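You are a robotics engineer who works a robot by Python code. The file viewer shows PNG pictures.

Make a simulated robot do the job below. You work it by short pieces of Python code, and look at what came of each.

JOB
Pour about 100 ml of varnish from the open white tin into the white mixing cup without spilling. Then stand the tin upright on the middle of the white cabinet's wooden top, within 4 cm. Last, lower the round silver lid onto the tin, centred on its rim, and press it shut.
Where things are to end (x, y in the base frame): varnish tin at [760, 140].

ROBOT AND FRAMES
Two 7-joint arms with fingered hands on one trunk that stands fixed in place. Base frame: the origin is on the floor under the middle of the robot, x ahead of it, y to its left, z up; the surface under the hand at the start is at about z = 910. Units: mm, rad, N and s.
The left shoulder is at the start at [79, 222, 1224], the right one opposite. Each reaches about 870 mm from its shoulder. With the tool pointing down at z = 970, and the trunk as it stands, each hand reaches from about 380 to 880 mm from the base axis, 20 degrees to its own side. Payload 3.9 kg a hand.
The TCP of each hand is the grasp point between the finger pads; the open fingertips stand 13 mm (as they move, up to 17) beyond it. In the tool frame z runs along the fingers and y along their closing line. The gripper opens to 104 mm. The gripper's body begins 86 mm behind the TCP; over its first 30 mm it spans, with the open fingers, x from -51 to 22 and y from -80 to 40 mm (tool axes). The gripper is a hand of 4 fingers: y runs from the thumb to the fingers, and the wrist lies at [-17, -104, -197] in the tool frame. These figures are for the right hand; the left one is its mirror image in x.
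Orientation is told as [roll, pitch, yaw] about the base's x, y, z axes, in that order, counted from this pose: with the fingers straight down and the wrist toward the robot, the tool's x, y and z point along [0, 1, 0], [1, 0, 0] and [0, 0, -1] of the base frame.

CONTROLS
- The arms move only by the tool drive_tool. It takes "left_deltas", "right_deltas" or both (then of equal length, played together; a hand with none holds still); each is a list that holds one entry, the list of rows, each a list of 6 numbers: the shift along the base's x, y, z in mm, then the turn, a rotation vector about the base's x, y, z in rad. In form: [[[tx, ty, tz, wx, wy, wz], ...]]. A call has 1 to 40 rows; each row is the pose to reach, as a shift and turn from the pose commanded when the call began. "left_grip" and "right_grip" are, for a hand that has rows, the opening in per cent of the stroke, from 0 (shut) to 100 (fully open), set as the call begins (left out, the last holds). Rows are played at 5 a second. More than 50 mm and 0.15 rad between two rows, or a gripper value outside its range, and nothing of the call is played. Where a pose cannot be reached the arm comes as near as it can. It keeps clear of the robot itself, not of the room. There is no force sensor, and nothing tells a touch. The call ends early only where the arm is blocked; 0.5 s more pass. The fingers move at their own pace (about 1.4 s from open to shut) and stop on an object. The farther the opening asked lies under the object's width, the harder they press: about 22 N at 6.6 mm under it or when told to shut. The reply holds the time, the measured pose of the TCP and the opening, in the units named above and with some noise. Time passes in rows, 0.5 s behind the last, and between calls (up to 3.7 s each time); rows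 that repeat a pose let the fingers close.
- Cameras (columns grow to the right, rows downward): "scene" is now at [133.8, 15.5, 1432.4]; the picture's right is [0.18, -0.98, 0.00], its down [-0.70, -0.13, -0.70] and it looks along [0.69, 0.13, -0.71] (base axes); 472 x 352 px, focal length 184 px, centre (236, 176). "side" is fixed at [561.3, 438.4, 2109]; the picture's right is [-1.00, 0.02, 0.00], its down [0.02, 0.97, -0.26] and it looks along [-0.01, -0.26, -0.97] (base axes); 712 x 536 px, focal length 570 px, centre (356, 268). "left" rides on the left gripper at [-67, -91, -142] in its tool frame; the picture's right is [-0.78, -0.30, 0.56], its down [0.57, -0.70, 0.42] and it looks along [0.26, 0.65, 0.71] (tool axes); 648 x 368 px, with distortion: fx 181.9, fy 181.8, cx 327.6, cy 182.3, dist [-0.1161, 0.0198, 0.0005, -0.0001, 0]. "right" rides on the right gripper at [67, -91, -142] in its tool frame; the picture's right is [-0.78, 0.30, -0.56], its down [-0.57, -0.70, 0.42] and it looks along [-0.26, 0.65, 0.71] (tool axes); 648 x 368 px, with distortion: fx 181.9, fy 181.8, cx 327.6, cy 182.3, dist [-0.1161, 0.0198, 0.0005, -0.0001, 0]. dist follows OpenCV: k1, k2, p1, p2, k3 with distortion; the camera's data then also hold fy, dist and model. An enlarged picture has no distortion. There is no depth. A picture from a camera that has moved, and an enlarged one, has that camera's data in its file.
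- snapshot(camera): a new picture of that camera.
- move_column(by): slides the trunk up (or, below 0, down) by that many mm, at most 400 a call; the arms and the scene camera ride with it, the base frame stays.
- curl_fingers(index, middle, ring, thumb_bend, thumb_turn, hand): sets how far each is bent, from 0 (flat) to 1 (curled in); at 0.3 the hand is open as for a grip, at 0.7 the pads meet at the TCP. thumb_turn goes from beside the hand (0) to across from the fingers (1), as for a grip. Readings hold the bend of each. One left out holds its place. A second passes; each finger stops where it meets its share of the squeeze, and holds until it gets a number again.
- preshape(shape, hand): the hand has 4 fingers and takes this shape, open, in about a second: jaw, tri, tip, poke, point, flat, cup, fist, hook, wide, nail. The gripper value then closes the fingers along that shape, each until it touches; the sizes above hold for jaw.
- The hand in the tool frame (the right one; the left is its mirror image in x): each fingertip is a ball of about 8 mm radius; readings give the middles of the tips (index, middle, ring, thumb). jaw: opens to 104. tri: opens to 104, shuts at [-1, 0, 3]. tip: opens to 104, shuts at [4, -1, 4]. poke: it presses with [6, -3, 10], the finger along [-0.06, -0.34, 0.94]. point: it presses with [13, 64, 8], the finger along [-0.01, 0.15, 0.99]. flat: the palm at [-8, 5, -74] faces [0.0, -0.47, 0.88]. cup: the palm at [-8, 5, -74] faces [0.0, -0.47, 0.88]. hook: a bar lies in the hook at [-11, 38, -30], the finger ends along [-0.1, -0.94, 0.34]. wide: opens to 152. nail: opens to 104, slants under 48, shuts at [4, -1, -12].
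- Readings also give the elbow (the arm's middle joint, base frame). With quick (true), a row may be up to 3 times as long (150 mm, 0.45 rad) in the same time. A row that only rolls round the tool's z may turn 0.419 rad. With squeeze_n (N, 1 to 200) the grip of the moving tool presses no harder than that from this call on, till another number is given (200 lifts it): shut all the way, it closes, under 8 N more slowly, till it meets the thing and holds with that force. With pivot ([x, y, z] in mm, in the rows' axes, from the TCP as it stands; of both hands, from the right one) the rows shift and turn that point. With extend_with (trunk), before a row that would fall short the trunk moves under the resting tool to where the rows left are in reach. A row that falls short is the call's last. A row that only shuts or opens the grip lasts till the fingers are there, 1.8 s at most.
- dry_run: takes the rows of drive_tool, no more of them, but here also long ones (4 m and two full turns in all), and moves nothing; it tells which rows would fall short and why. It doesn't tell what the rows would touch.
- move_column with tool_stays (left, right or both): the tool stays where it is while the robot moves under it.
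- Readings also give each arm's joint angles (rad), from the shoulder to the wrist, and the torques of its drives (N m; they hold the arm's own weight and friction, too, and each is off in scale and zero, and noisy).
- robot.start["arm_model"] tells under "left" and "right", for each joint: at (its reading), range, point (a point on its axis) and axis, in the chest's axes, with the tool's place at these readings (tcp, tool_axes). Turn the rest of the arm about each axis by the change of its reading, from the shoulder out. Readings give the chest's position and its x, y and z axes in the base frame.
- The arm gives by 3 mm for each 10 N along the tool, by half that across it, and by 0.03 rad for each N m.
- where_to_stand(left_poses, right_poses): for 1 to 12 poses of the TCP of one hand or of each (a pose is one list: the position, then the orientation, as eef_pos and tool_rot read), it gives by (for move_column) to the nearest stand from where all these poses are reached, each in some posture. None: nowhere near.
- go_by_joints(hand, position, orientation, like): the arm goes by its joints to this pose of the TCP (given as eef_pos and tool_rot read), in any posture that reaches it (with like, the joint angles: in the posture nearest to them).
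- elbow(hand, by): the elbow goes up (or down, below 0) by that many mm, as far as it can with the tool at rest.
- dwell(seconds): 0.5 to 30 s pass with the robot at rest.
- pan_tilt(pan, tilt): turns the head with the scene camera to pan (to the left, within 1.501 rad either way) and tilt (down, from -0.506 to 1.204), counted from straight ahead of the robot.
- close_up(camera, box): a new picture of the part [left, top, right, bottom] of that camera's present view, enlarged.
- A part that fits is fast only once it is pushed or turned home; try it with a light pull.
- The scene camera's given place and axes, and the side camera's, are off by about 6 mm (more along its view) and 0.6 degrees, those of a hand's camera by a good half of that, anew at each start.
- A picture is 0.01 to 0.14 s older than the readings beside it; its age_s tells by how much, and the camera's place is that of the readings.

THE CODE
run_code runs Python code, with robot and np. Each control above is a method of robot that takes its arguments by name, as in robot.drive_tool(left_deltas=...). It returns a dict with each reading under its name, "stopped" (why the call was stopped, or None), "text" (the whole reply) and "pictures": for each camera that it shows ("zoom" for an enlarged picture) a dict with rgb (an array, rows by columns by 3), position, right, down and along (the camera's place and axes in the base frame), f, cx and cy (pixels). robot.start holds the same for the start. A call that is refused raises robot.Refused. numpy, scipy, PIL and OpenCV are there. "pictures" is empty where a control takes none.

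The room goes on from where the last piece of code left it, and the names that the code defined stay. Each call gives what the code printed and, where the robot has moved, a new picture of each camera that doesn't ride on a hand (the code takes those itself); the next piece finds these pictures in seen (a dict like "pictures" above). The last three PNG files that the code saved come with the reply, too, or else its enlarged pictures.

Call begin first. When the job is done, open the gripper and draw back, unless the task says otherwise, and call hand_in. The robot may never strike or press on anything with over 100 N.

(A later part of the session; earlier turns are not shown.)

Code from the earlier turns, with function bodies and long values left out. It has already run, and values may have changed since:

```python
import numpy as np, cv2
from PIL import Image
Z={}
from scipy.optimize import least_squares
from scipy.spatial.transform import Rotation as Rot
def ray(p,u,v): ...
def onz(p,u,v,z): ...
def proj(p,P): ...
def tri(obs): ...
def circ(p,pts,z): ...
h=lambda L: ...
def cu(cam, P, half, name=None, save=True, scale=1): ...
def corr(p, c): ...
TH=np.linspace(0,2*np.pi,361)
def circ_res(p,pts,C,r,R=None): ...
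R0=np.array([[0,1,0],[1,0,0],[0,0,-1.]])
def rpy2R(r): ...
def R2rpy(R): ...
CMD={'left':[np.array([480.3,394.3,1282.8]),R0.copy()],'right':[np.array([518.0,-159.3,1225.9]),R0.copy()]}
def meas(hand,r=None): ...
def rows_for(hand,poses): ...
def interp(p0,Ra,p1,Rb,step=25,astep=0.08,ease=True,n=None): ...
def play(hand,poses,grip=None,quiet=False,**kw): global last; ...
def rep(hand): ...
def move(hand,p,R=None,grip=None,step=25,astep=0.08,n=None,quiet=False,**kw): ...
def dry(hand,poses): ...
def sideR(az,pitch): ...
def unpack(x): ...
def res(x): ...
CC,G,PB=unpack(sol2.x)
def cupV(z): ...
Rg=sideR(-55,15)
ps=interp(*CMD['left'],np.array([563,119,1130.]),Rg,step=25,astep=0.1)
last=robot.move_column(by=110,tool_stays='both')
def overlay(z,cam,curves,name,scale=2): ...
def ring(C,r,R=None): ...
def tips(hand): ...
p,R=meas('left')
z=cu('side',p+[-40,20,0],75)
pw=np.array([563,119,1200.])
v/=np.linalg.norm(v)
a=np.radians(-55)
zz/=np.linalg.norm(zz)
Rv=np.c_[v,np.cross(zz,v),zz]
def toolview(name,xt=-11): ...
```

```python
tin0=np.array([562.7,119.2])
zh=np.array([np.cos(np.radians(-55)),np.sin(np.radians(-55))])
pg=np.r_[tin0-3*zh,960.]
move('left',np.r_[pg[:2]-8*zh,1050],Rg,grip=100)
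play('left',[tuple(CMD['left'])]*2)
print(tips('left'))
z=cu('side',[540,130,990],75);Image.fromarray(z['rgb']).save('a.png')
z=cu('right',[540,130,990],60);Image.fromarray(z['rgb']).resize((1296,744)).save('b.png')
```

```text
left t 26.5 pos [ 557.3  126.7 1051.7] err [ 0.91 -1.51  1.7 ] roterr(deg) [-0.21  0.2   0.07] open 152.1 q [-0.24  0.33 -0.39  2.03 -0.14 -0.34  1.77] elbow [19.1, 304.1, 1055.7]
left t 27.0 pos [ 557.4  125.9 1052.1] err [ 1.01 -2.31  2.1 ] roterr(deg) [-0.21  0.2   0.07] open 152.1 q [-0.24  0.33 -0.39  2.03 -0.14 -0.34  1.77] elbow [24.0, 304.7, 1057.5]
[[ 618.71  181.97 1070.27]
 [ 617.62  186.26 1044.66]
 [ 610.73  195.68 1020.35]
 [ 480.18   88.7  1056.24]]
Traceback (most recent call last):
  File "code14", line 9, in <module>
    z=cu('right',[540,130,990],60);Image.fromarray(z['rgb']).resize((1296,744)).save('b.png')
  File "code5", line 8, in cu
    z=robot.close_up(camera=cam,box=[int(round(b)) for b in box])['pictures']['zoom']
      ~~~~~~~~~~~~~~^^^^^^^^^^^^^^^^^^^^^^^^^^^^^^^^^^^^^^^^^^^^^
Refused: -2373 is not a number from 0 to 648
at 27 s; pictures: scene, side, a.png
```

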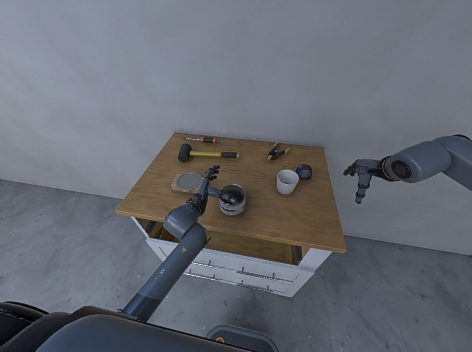

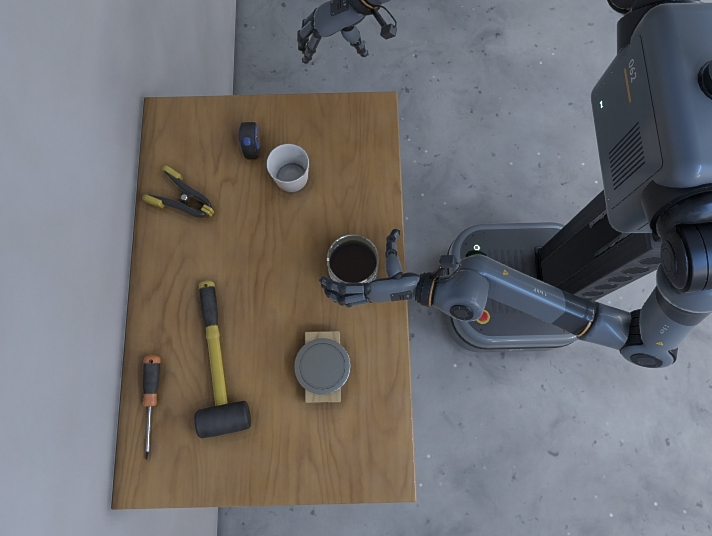

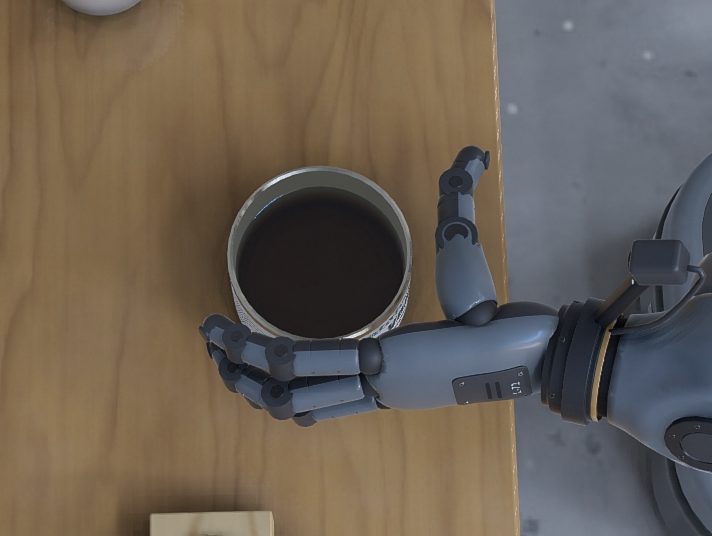

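```python
move('left',np.r_[pg[:2]-8*zh,960],Rg,step=15)
play('left',[tuple(CMD['left'])]*2,quiet=True)
p,R=meas('left')
move('left',np.r_[pg[:2]+(CMD['left'][0]-p)[:2]*0.5,959],Rg,step=4)
play('left',[tuple(CMD['left'])]*2)
print(tips('left'))
p,R=meas('left');print('tin axis in tool',R.T@(np.r_[tin0,p[2]]-p))
z=cu('side',[540,130,970],65);Image.fromarray(z['rgb']).save('a.png')
z=cu('scene',[540,130,950],40);Image.fromarray(z['rgb']).resize((944,704),Image.LANCZOS).save('b.png')
z=robot.snapshot(camera='left')['pictures']['left'];Image.fromarray(z['rgb']).resize((1296,736),Image.LANCZOS).save('c.png')
```

```text
left t 29.3 pos [556.8 126.6 960.4] err [ 0.41 -1.61  0.4 ] roterr(deg) [-0.24  0.25  0.07] open 152.1 q [-0.25  0.21 -0.37  1.76 -0.14 -0.09  1.68] elbow [19.1, 274.1, 1050.8]
left t 30.7 pos [561.7 121.5 960.4] err [ 1.03 -0.96  1.4 ] roterr(deg) [-0.21  0.2   0.01] open 152.1 q [-0.24  0.2  -0.37  1.74 -0.15 -0.1   1.67] elbow [26.9, 268.8, 1050.1]
left t 31.2 pos [561.7 121.4 960.6] err [ 1.03 -1.06  1.6 ] roterr(deg) [-0.21  0.2   0.01] open 152.1 q [-0.24  0.2  -0.37  1.74 -0.15 -0.1   1.67] elbow [26.9, 268.8, 1050.1]
[[623.06 177.41 978.77]
 [621.98 181.7  953.16]
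 [615.1  191.13 928.85]
 [484.44  84.27 964.74]]
tin axis in tool [-0.61 -0.44  2.3 ]
at 31 s; pictures: scene, side, a.png, b.png, c.png
```

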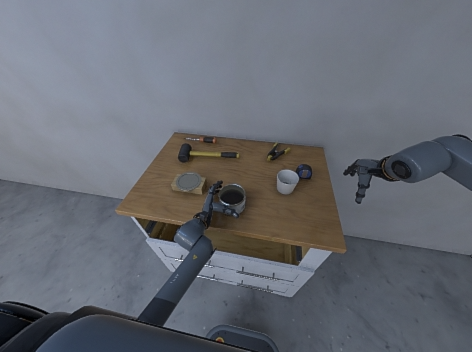

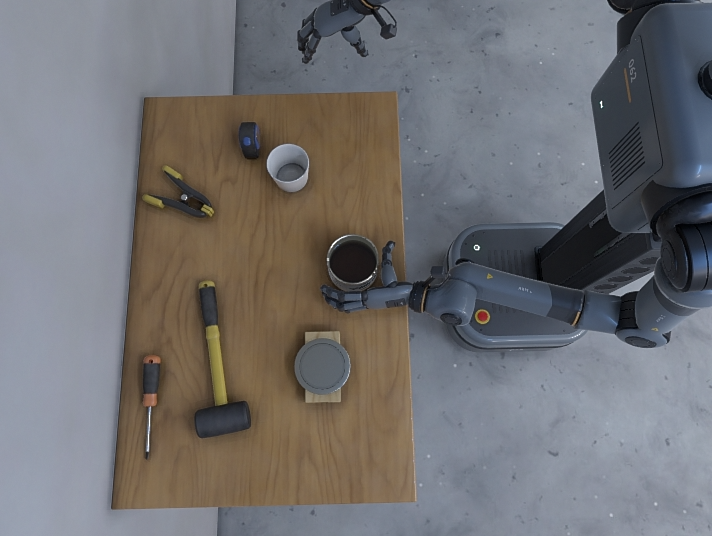

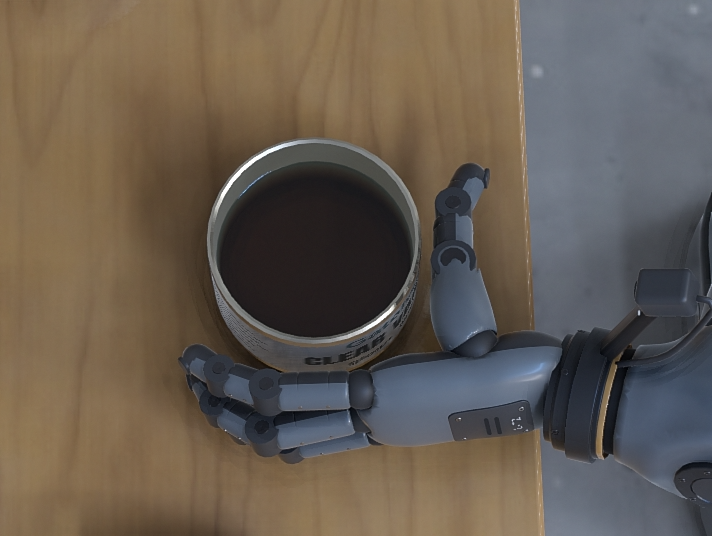

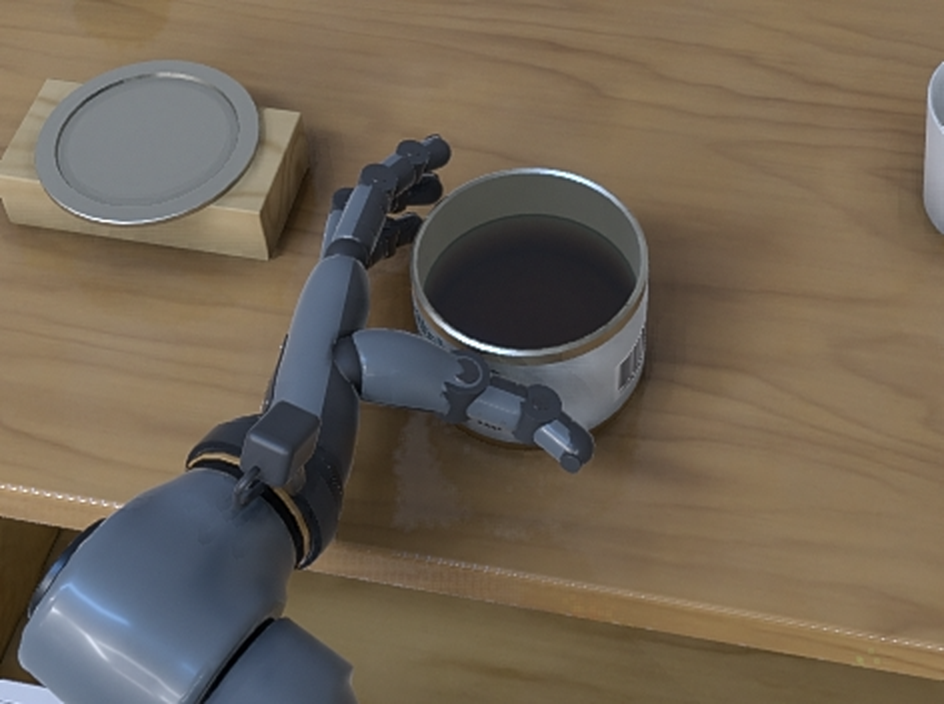

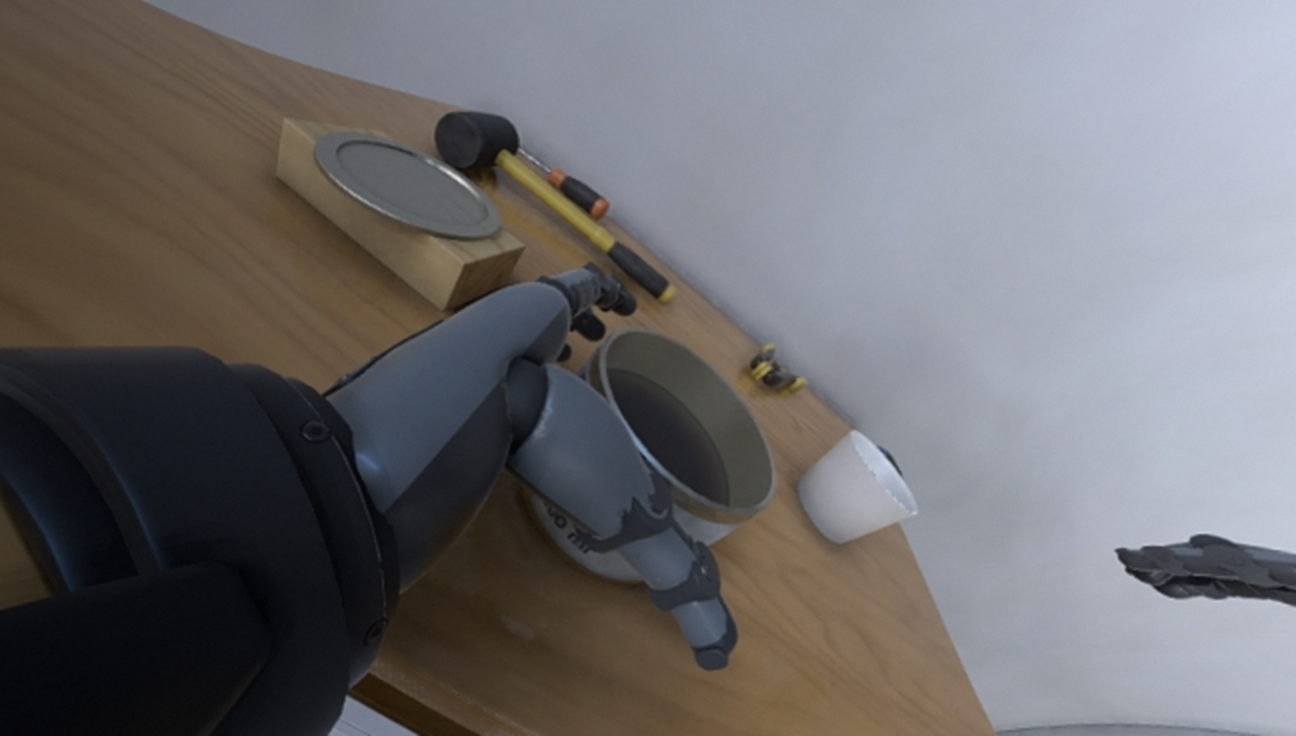

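```python
cu('left',[629,329,945],45,'left_lid2',scale=2)
hold=lambda hand,n,**k: play(hand,[tuple(CMD[hand])]*n,**k)
hold('left',4,grip=78)
hold('left',4,grip=72)
print(last['left_fingertips'])
hold('left',8,grip=0)
print(last['left_fingertips'],last['left_bend'])
z=cu('side',[540,130,970],65,'side_g0')
z=cu('left',[563,119,965],75,'left_g0',scale=2)
```

```text
left t 33.2 pos [561.7 121.5 960.5] err [ 1.03 -0.96  1.5 ] roterr(deg) [-0.21  0.2   0.01] open 119.5 q [-0.24  0.2  -0.37  1.74 -0.15 -0.1   1.67] elbow [26.9, 268.8, 1050.1]
left t 34.7 pos [561.4 121.5 960.7] err [ 0.73 -0.96  1.7 ] roterr(deg) [-0.32  0.26  0.01] open 97.8 q [-0.24  0.2  -0.37  1.74 -0.15 -0.1   1.67] elbow [27.0, 267.6, 1050.7]
[[-13.5, 62.5, 0.2], [11.2, 60.7, 2.0], [35.0, 59.1, -0.1], [0.3, -57.9, 0.6]]
left t 36.7 pos [561.8 121.1 961.2] err [ 1.13 -1.36  2.2 ] roterr(deg) [-0.32  0.06  0.12] open 102.5 q [-0.24  0.2  -0.37  1.74 -0.15 -0.1   1.67] elbow [25.0, 266.9, 1051.9]
[[-12.6, 61.9, 2.1], [11.2, 56.9, 4.3], [34.2, 56.4, 0.8], [0.1, -60.0, 0.3]] [0.28, 0.33, 0.33, 0.29, 0.98]
at 37 s; pictures: scene, side, left_lid2.png, side_g0.png, left_g0.png
```

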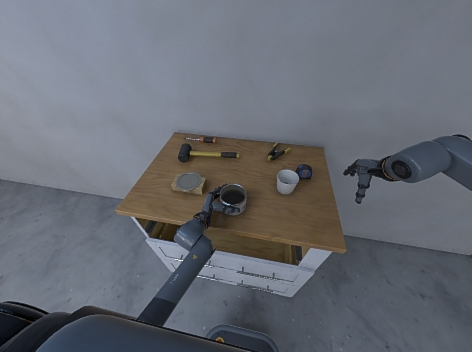

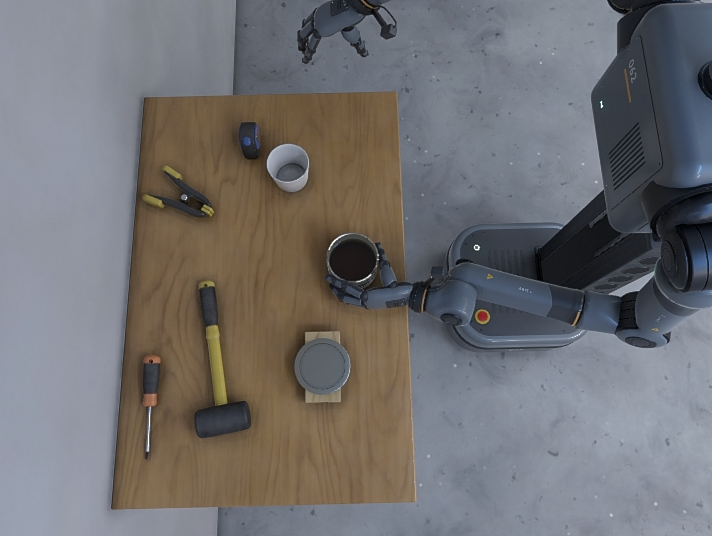

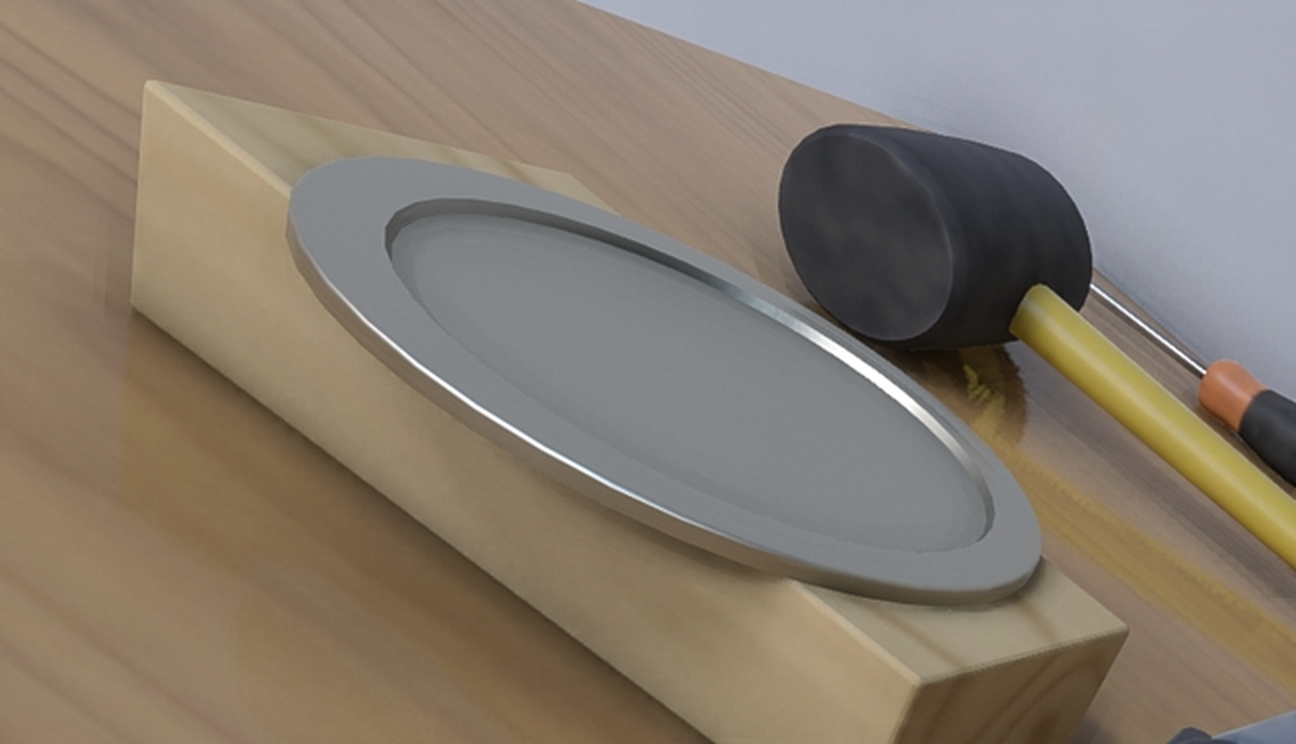

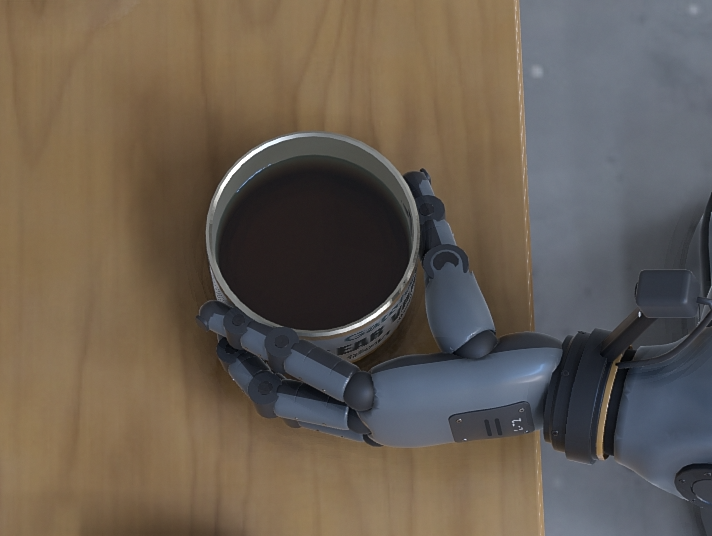

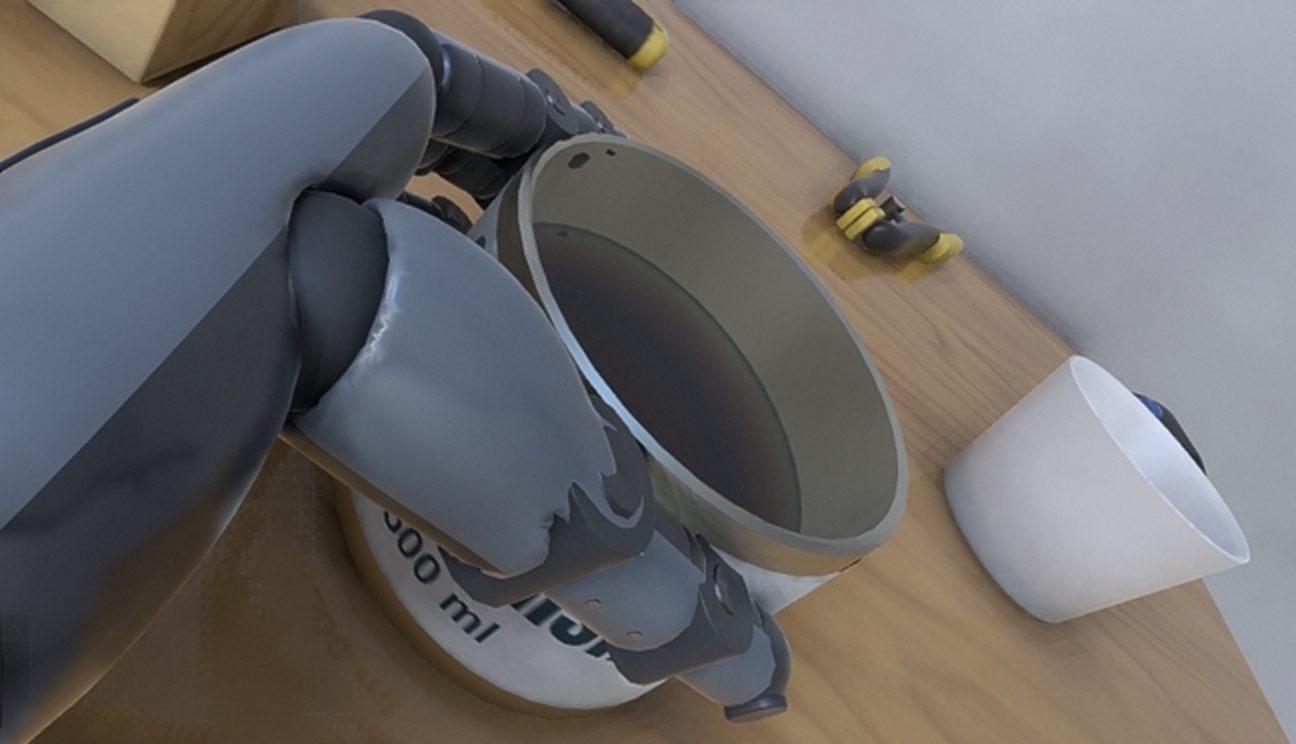

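```python
BOXL=[240,140,460,300]
def handview(name,save=True):
    z=robot.close_up(camera='left',box=BOXL)['pictures']['zoom'];z['tool']=meas('left');Z[name]=z
    if save: Image.fromarray(z['rgb']).resize((z['rgb'].shape[1]*2,z['rgb'].shape[0]*2),Image.LANCZOS).save(name+'.png')
    return z
handview('left_h0')
move('left',CMD['left'][0]+[0,0,18],step=5)
hold('left',3)
print(last['left_fingertips'])
handview('left_h1')
p,R=meas('left');z=cu('side',p+[-20,10,10],65,'side_g1')
```

```text
left t 38.4 pos [561.9 120.7 978.6] err [ 1.23 -1.76  1.6 ] roterr(deg) [-0.15  0.31  0.06] open 29.3 q [-0.24  0.21 -0.37  1.8  -0.15 -0.15  1.68] elbow [22.8, 271.5, 1050.2]
left t 39.5 pos [561.9 120.7 978.7] err [ 1.23 -1.76  1.7 ] roterr(deg) [-0.2   0.28  0.07] open 14.8 q [-0.24  0.21 -0.37  1.8  -0.15 -0.15  1.68] elbow [22.8, 271.5, 1050.2]
[[-7.9, 9.2, 2.1], [10.7, 11.6, 2.4], [34.1, 48.8, 1.1], [-0.8, -1.1, -2.2]]
at 40 s; pictures: scene, side, left_h0.png, left_h1.png, side_g1.png
```

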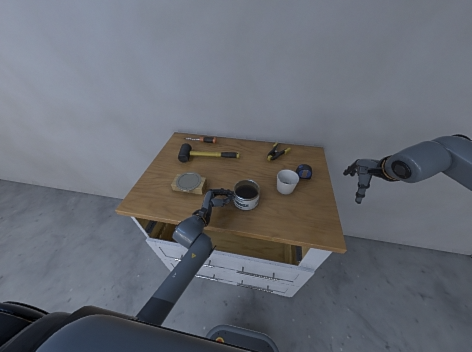

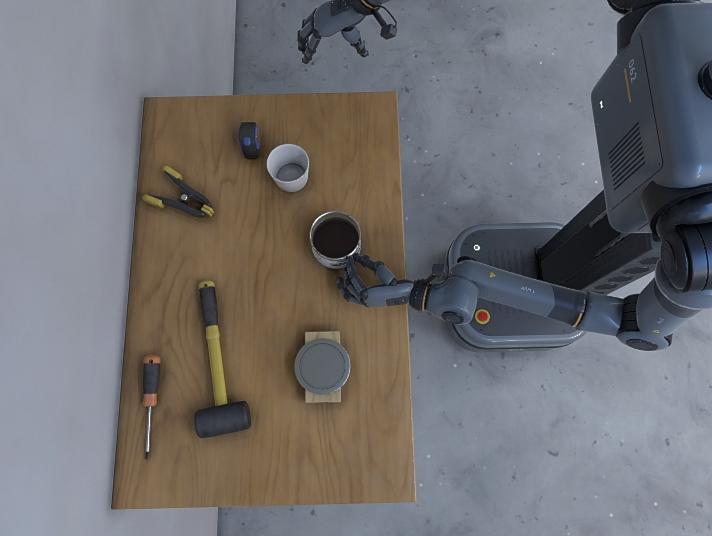

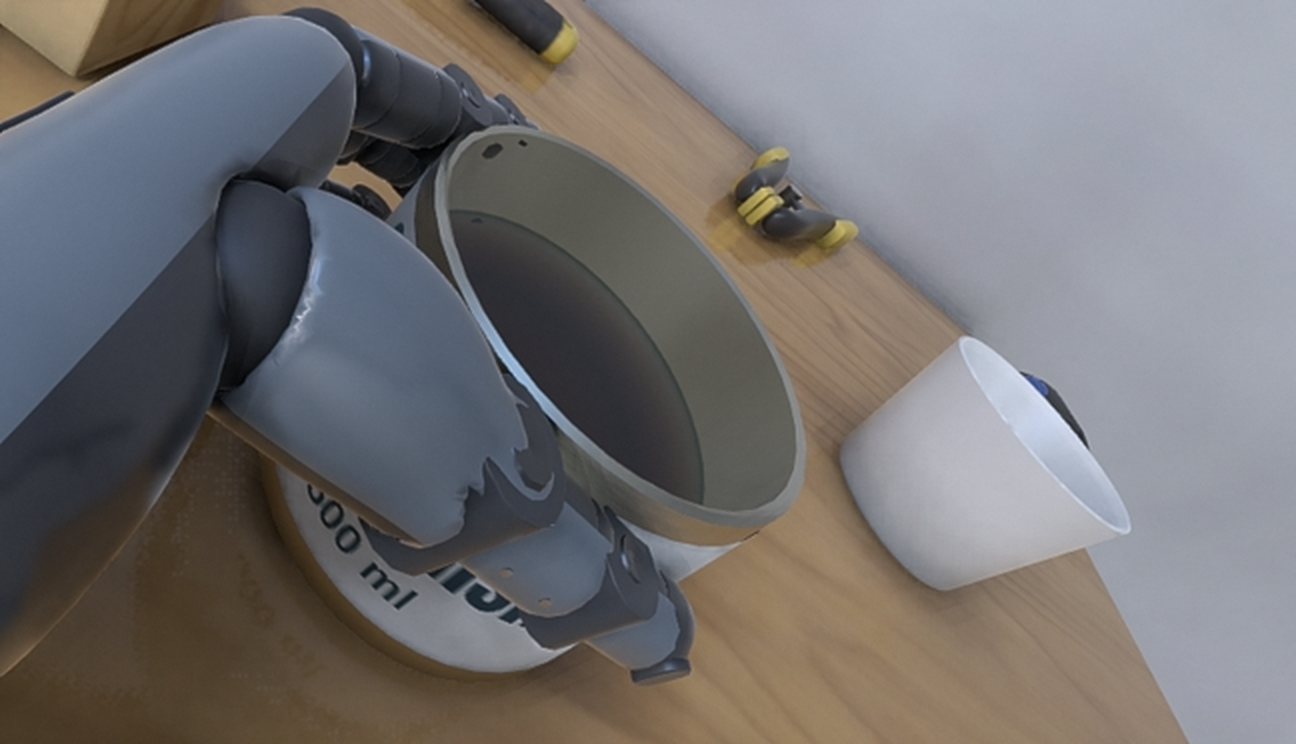

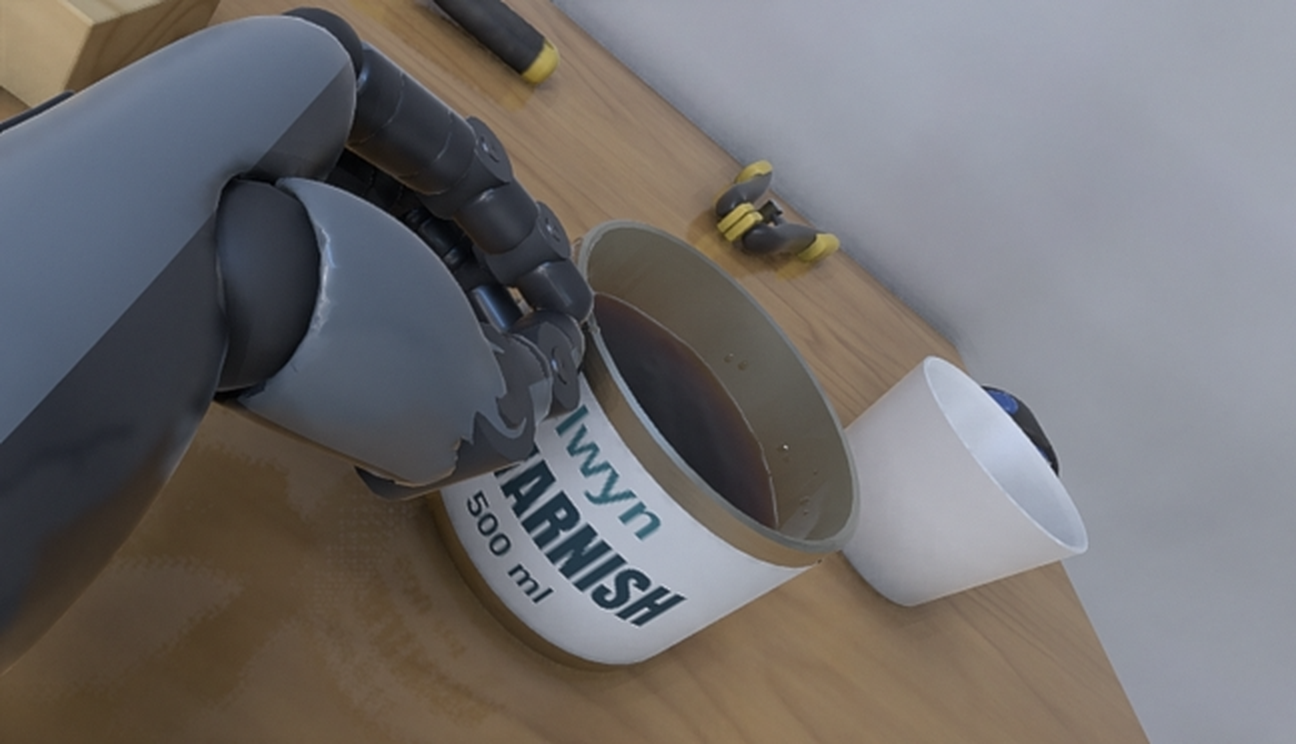

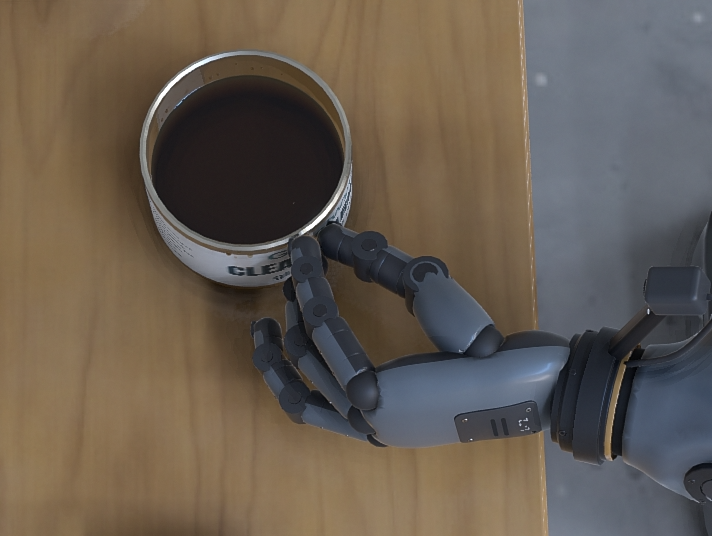

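```python
move('left',CMD['left'][0]+np.r_[-15*zh,0],step=6)
hold('left',8,grip=100)
z=cu('side',[610,50,950],62,'side_t2')
z=cu('scene',[600,65,950],30,'scene_t2',scale=2)
z=cu('right',[600,65,950],55,'right_t2',scale=2)
```

```text
left t 42.4 pos [552.7 133.8 978.5] err [ 0.63 -0.95  1.5 ] roterr(deg) [-0.15  0.31  0.06] open 0.0 q [-0.27  0.25 -0.37  1.83 -0.13 -0.14  1.69] elbow [13.2, 284.1, 1051.4]
left t 44.9 pos [552.8 133.8 978.4] err [ 0.73 -0.95  1.4 ] roterr(deg) [-0.15  0.31  0.06] open 151.3 q [-0.27  0.25 -0.37  1.83 -0.13 -0.14  1.69] elbow [13.2, 284.1, 1051.4]
at 45 s; pictures: scene, side, side_t2.png, scene_t2.png, right_t2.png
```

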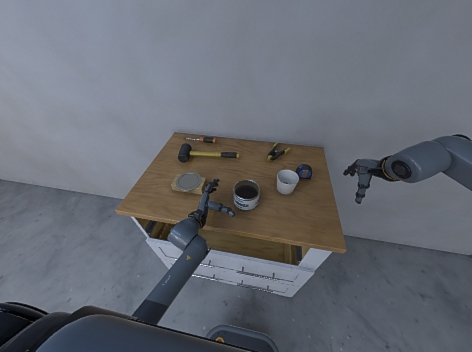

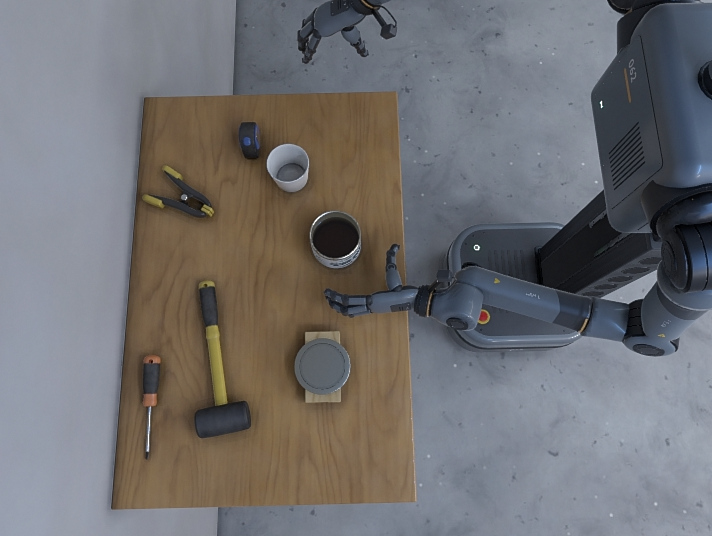

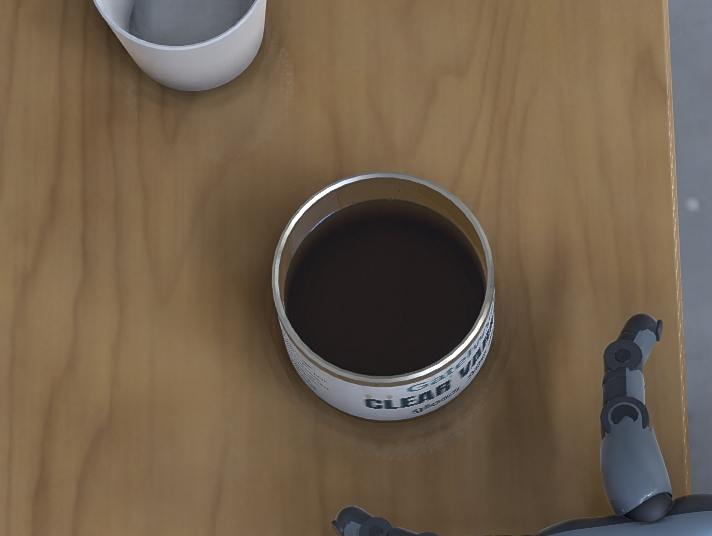

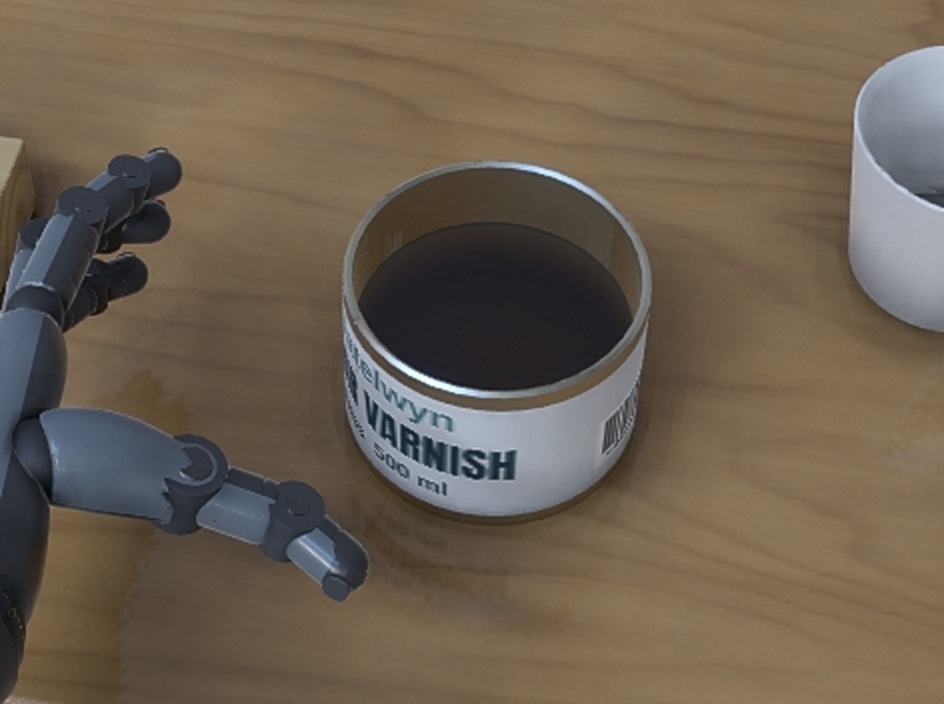

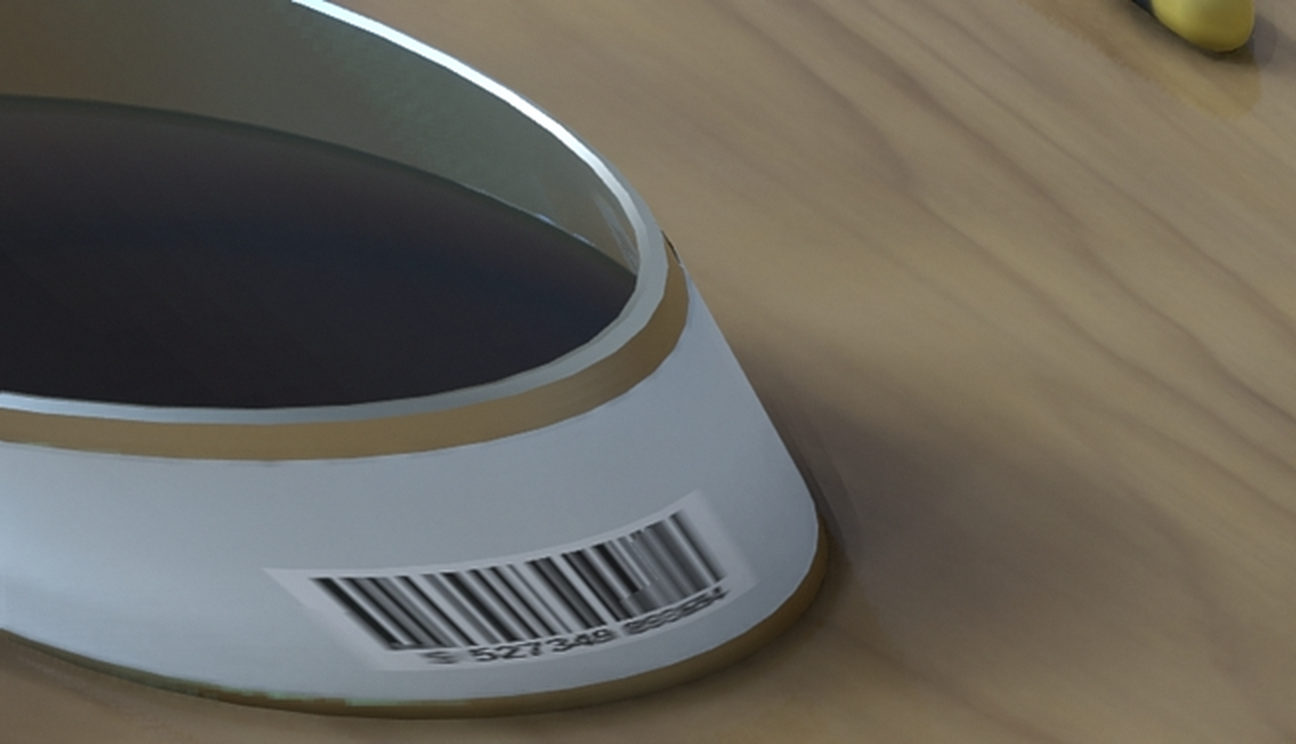

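```python
from scipy.ndimage import map_coordinates, gaussian_filter
def edgepts(z,cam,C,r,R=None,win=5,sign=0,angs=None,sig=0.8,chan=None):
    q=corr(z,CC[cam]);im=z['rgb'].astype(float)
    g=[gaussian_filter(im[...,k],sig) for k in range(3)]
    th=np.radians(np.arange(0,360,5) if angs is None else angs)
    f=lambda rr,t:proj(q,(np.c_[rr*np.cos(t),rr*np.sin(t),0*t]@(np.eye(3) if R is None else R).T)+np.array(C))
    a=f(r,th);t=f(r,th+0.01)-a;n=np.c_[t[:,1],-t[:,0]];n/=np.linalg.norm(n,axis=1)[:,None]
    n*=np.sign(((f(r+1,th)-a)*n).sum(1))[:,None]
    s=np.arange(-win,win+.01,0.25);out=[];st=[]
    H,W=im.shape[:2]
    for A,N in zip(a,n):
        if not(win+2<A[0]<W-win-2 and win+2<A[1]<H-win-2):continue
        P=A+s[:,None]*N-0.5
        v=np.array([map_coordinates(k,[P[:,1],P[:,0]],order=1) for k in g])
        if chan is not None: d=np.gradient(np.array(chan)@v)*(sign or 1)
        else: d=np.linalg.norm(np.gradient(v,axis=1),axis=0) if sign==0 else sign*np.gradient(v.mean(0))
        i=np.argmax(d)
        if 0<i<len(s)-1: out.append(A+s[i]*N);st.append(d[i]*4)
    return np.array(out),np.array(st)
def fit_flat(z,cam,C,r,free='xy',chan=(-1,0,1),sign=-1,wins=(10,4,3),angs=None):
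    C=np.array(C,float);q=corr(z,CC[cam])
    for w in wins:
        pts,st=edgepts(z,cam,C,r,win=w,sign=sign,chan=chan,angs=angs)
        idx=['xyzr'.index(k) for k in free];v0=np.r_[C,r]
        def f(x):
            v=v0.copy();v[idx]=x;return circ_res(q,pts,v[:3],v[3])
        s=least_squares(f,v0[idx],loss='cauchy',f_scale=0.5);v0[idx]=s.x;C,r=v0[:3],v0[3]
    return C,r,float(np.median(np.abs(s.fun))),len(pts)
print('before',fit_flat(Z['side_tin'],'side',[562.7,119.2,984],53.1,'xyr'))
c=onz(corr(Z['side_t2'],CC['side']),383,279,984)
T2=fit_flat(Z['side_t2'],'side',c,53.1,'xyr');print('now',T2)
tin1=T2[0][:2]
for nm,cxy in [('side_tin',tin0),('side_t2',tin1)]:
    print(nm,fit_flat(Z[nm],'side',np.r_[cxy,953],50.4,'z',chan=(1,1,1),sign=1,wins=(4,3),angs=np.arange(235,305,3)))
z=cu('left',np.r_[tin1,945],50,'left_t2',scale=2)
move('left',[545,230,1100],sideR(-70,30))
```

```text
before (array([562.67, 118.79, 984.  ]), np.float64(52.847138942171426), 0.24095670245994455, 69)
now (array([597.5 ,  66.06, 984.  ]), np.float64(52.82773238763959), 0.2516447612445992, 68)
side_tin (array([562.7 , 119.2 , 953.17]), np.float64(50.4), 0.25388575300313027, 24)
side_t2 (array([597.5 ,  66.06, 951.85]), np.float64(50.4), 0.2931025932740698, 24)
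left t 47.3 pos [ 546.4  230.5 1099.9] err [ 1.4  0.5 -0.1] roterr(deg) [-0.17 -0.    0.23] open 151.3 q [-0.14  1.32 -0.36  2.16  0.4  -0.2   1.96] elbow [71.2, 499.0, 1244.1]
at 47 s; pictures: scene, side, left_t2.png
```

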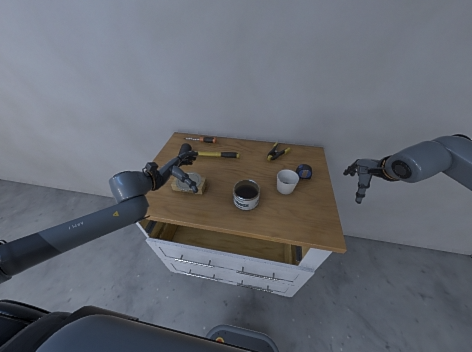

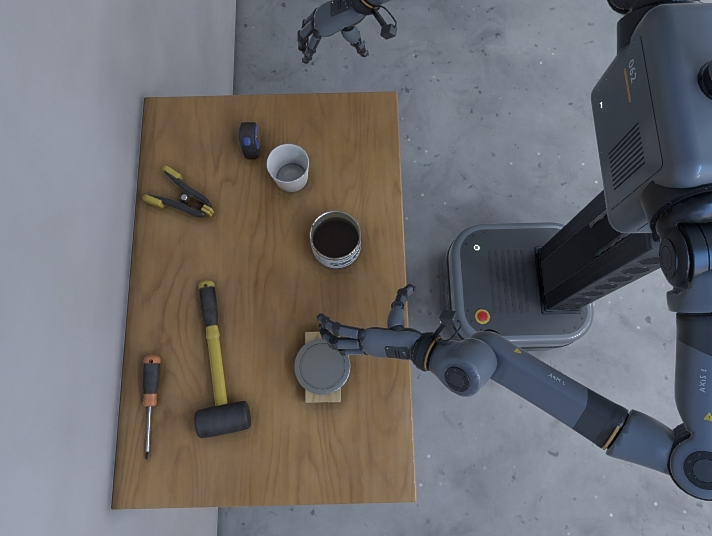

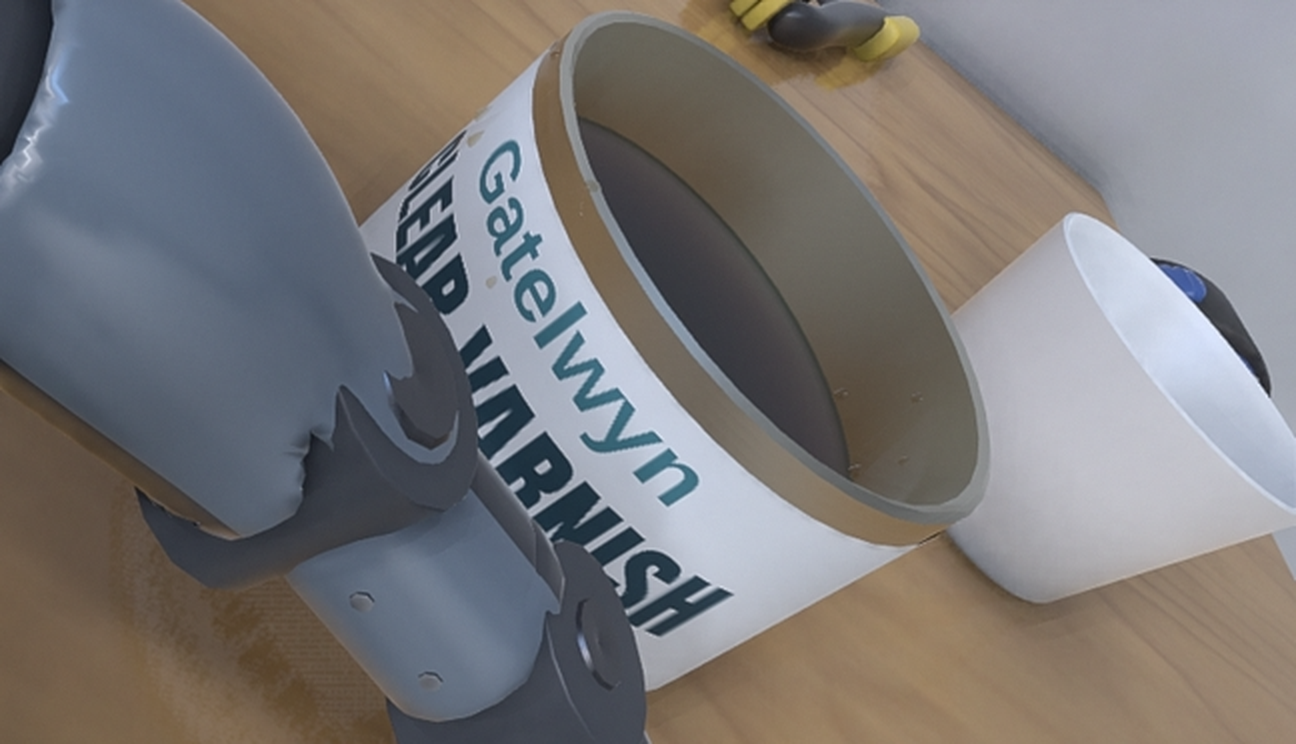

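```python
print(fit_flat(Z['side_tin'],'side',np.r_[562.67,118.79,953],50.4,'z',chan=(1,1,1),sign=1,wins=(4,3),angs=np.arange(235,305,3)))
for sh in ['tri','tip']:
    last=robot.preshape(shape=sh,hand='left')
    hold('left',5,grip=56,quiet=True)
    print(sh,last['left_opening'],last['left_fingertips'],last['left_bend'])
    p,R=meas('left');z=cu('side',p+R@[0,0,-40],55);Image.fromarray(z['rgb']).save(sh+'.png')
def Rx(d):return Rot.from_rotvec([np.radians(d),0,0]).as_matrix()
def Ry(d):return Rot.from_rotvec([0,np.radians(d),0]).as_matrix()
def Rz(d):return Rot.from_rotvec([0,0,np.radians(d)]).as_matrix()
RL=Rx(-55)@R0;RR=Rx(55)@R0
print(RL,RR)
for hand,s,Rh in [('left',1,RL),('right',-1,RR)]:
    o=np.array([0,s*51,0])
    dry(hand,[(np.r_[tin1,1100]+o,Rh),(np.r_[tin1,962]+o,Rh),(np.r_[tin1,1040]+o,Rh),(np.array([620,-97,1040])+o,Rh),(np.array([635,-97,1050])+o,Ry(50)@Rh),(np.array([620,-97,1040])+o,Rh),(np.array([620,100,1040])+o,Rh),(np.array([760,140,1040])+o,Rh),(np.array([760,140,962])+o,Rh)])
```

```text
(array([562.67, 118.79, 951.82]), np.float64(50.4), 0.252127734559998, 24)
tri 58.5 [[-10.7, 37.0, 3.4], [11.1, 37.1, 4.3], [30.1, -6.8, -53.6], [-0.1, -38.0, 3.4]] [0.48, 0.47, 0.95, 0.47, 1.0]
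tip 58.1 [[-10.1, 36.5, 4.0], [11.0, -2.7, -46.7], [30.1, -6.8, -53.6], [-0.1, -37.1, 2.5]] [0.48, 0.93, 0.95, 0.47, 1.0]
[[ 0.    1.    0.  ]
 [ 0.57  0.   -0.82]
 [-0.82  0.   -0.57]] [[ 0.    1.    0.  ]
 [ 0.57  0.    0.82]
 [ 0.82  0.   -0.57]]
left hand would fall short: row 9 (row 9: joint 3 at its end (1 is at the shoulder); short by 9.0 mm and 0.0 rad; the last pose is in reach with the trunk moved by -50.0 mm; with extend_with the robot looks for a place from which the rows are in reach)
left fingertips at the last pose, as now bent (base frame): [[796.0, 181.0, 969.0], [757.0, 234.0, 980.0], [753.0, 251.0, 969.0], [723.0, 187.0, 961.0]]
right hand would fall short: row 9 (row 9: joint 5 at its end (1 is at the shoulder); short by 34.0 mm and 0.0 rad; the last pose is in reach with the trunk moved by -50.0 mm; with extend_with the robot looks for a place from which the rows are in reach)
right fingertips at the last pose, as now bent (base frame): [[820.0, 99.0, 969.0], [821.0, 87.0, 950.0], [821.0, 70.0, 932.0], [701.0, 90.0, 960.0]]
at 53 s; pictures: scene, side, tri.png, tip.png
```

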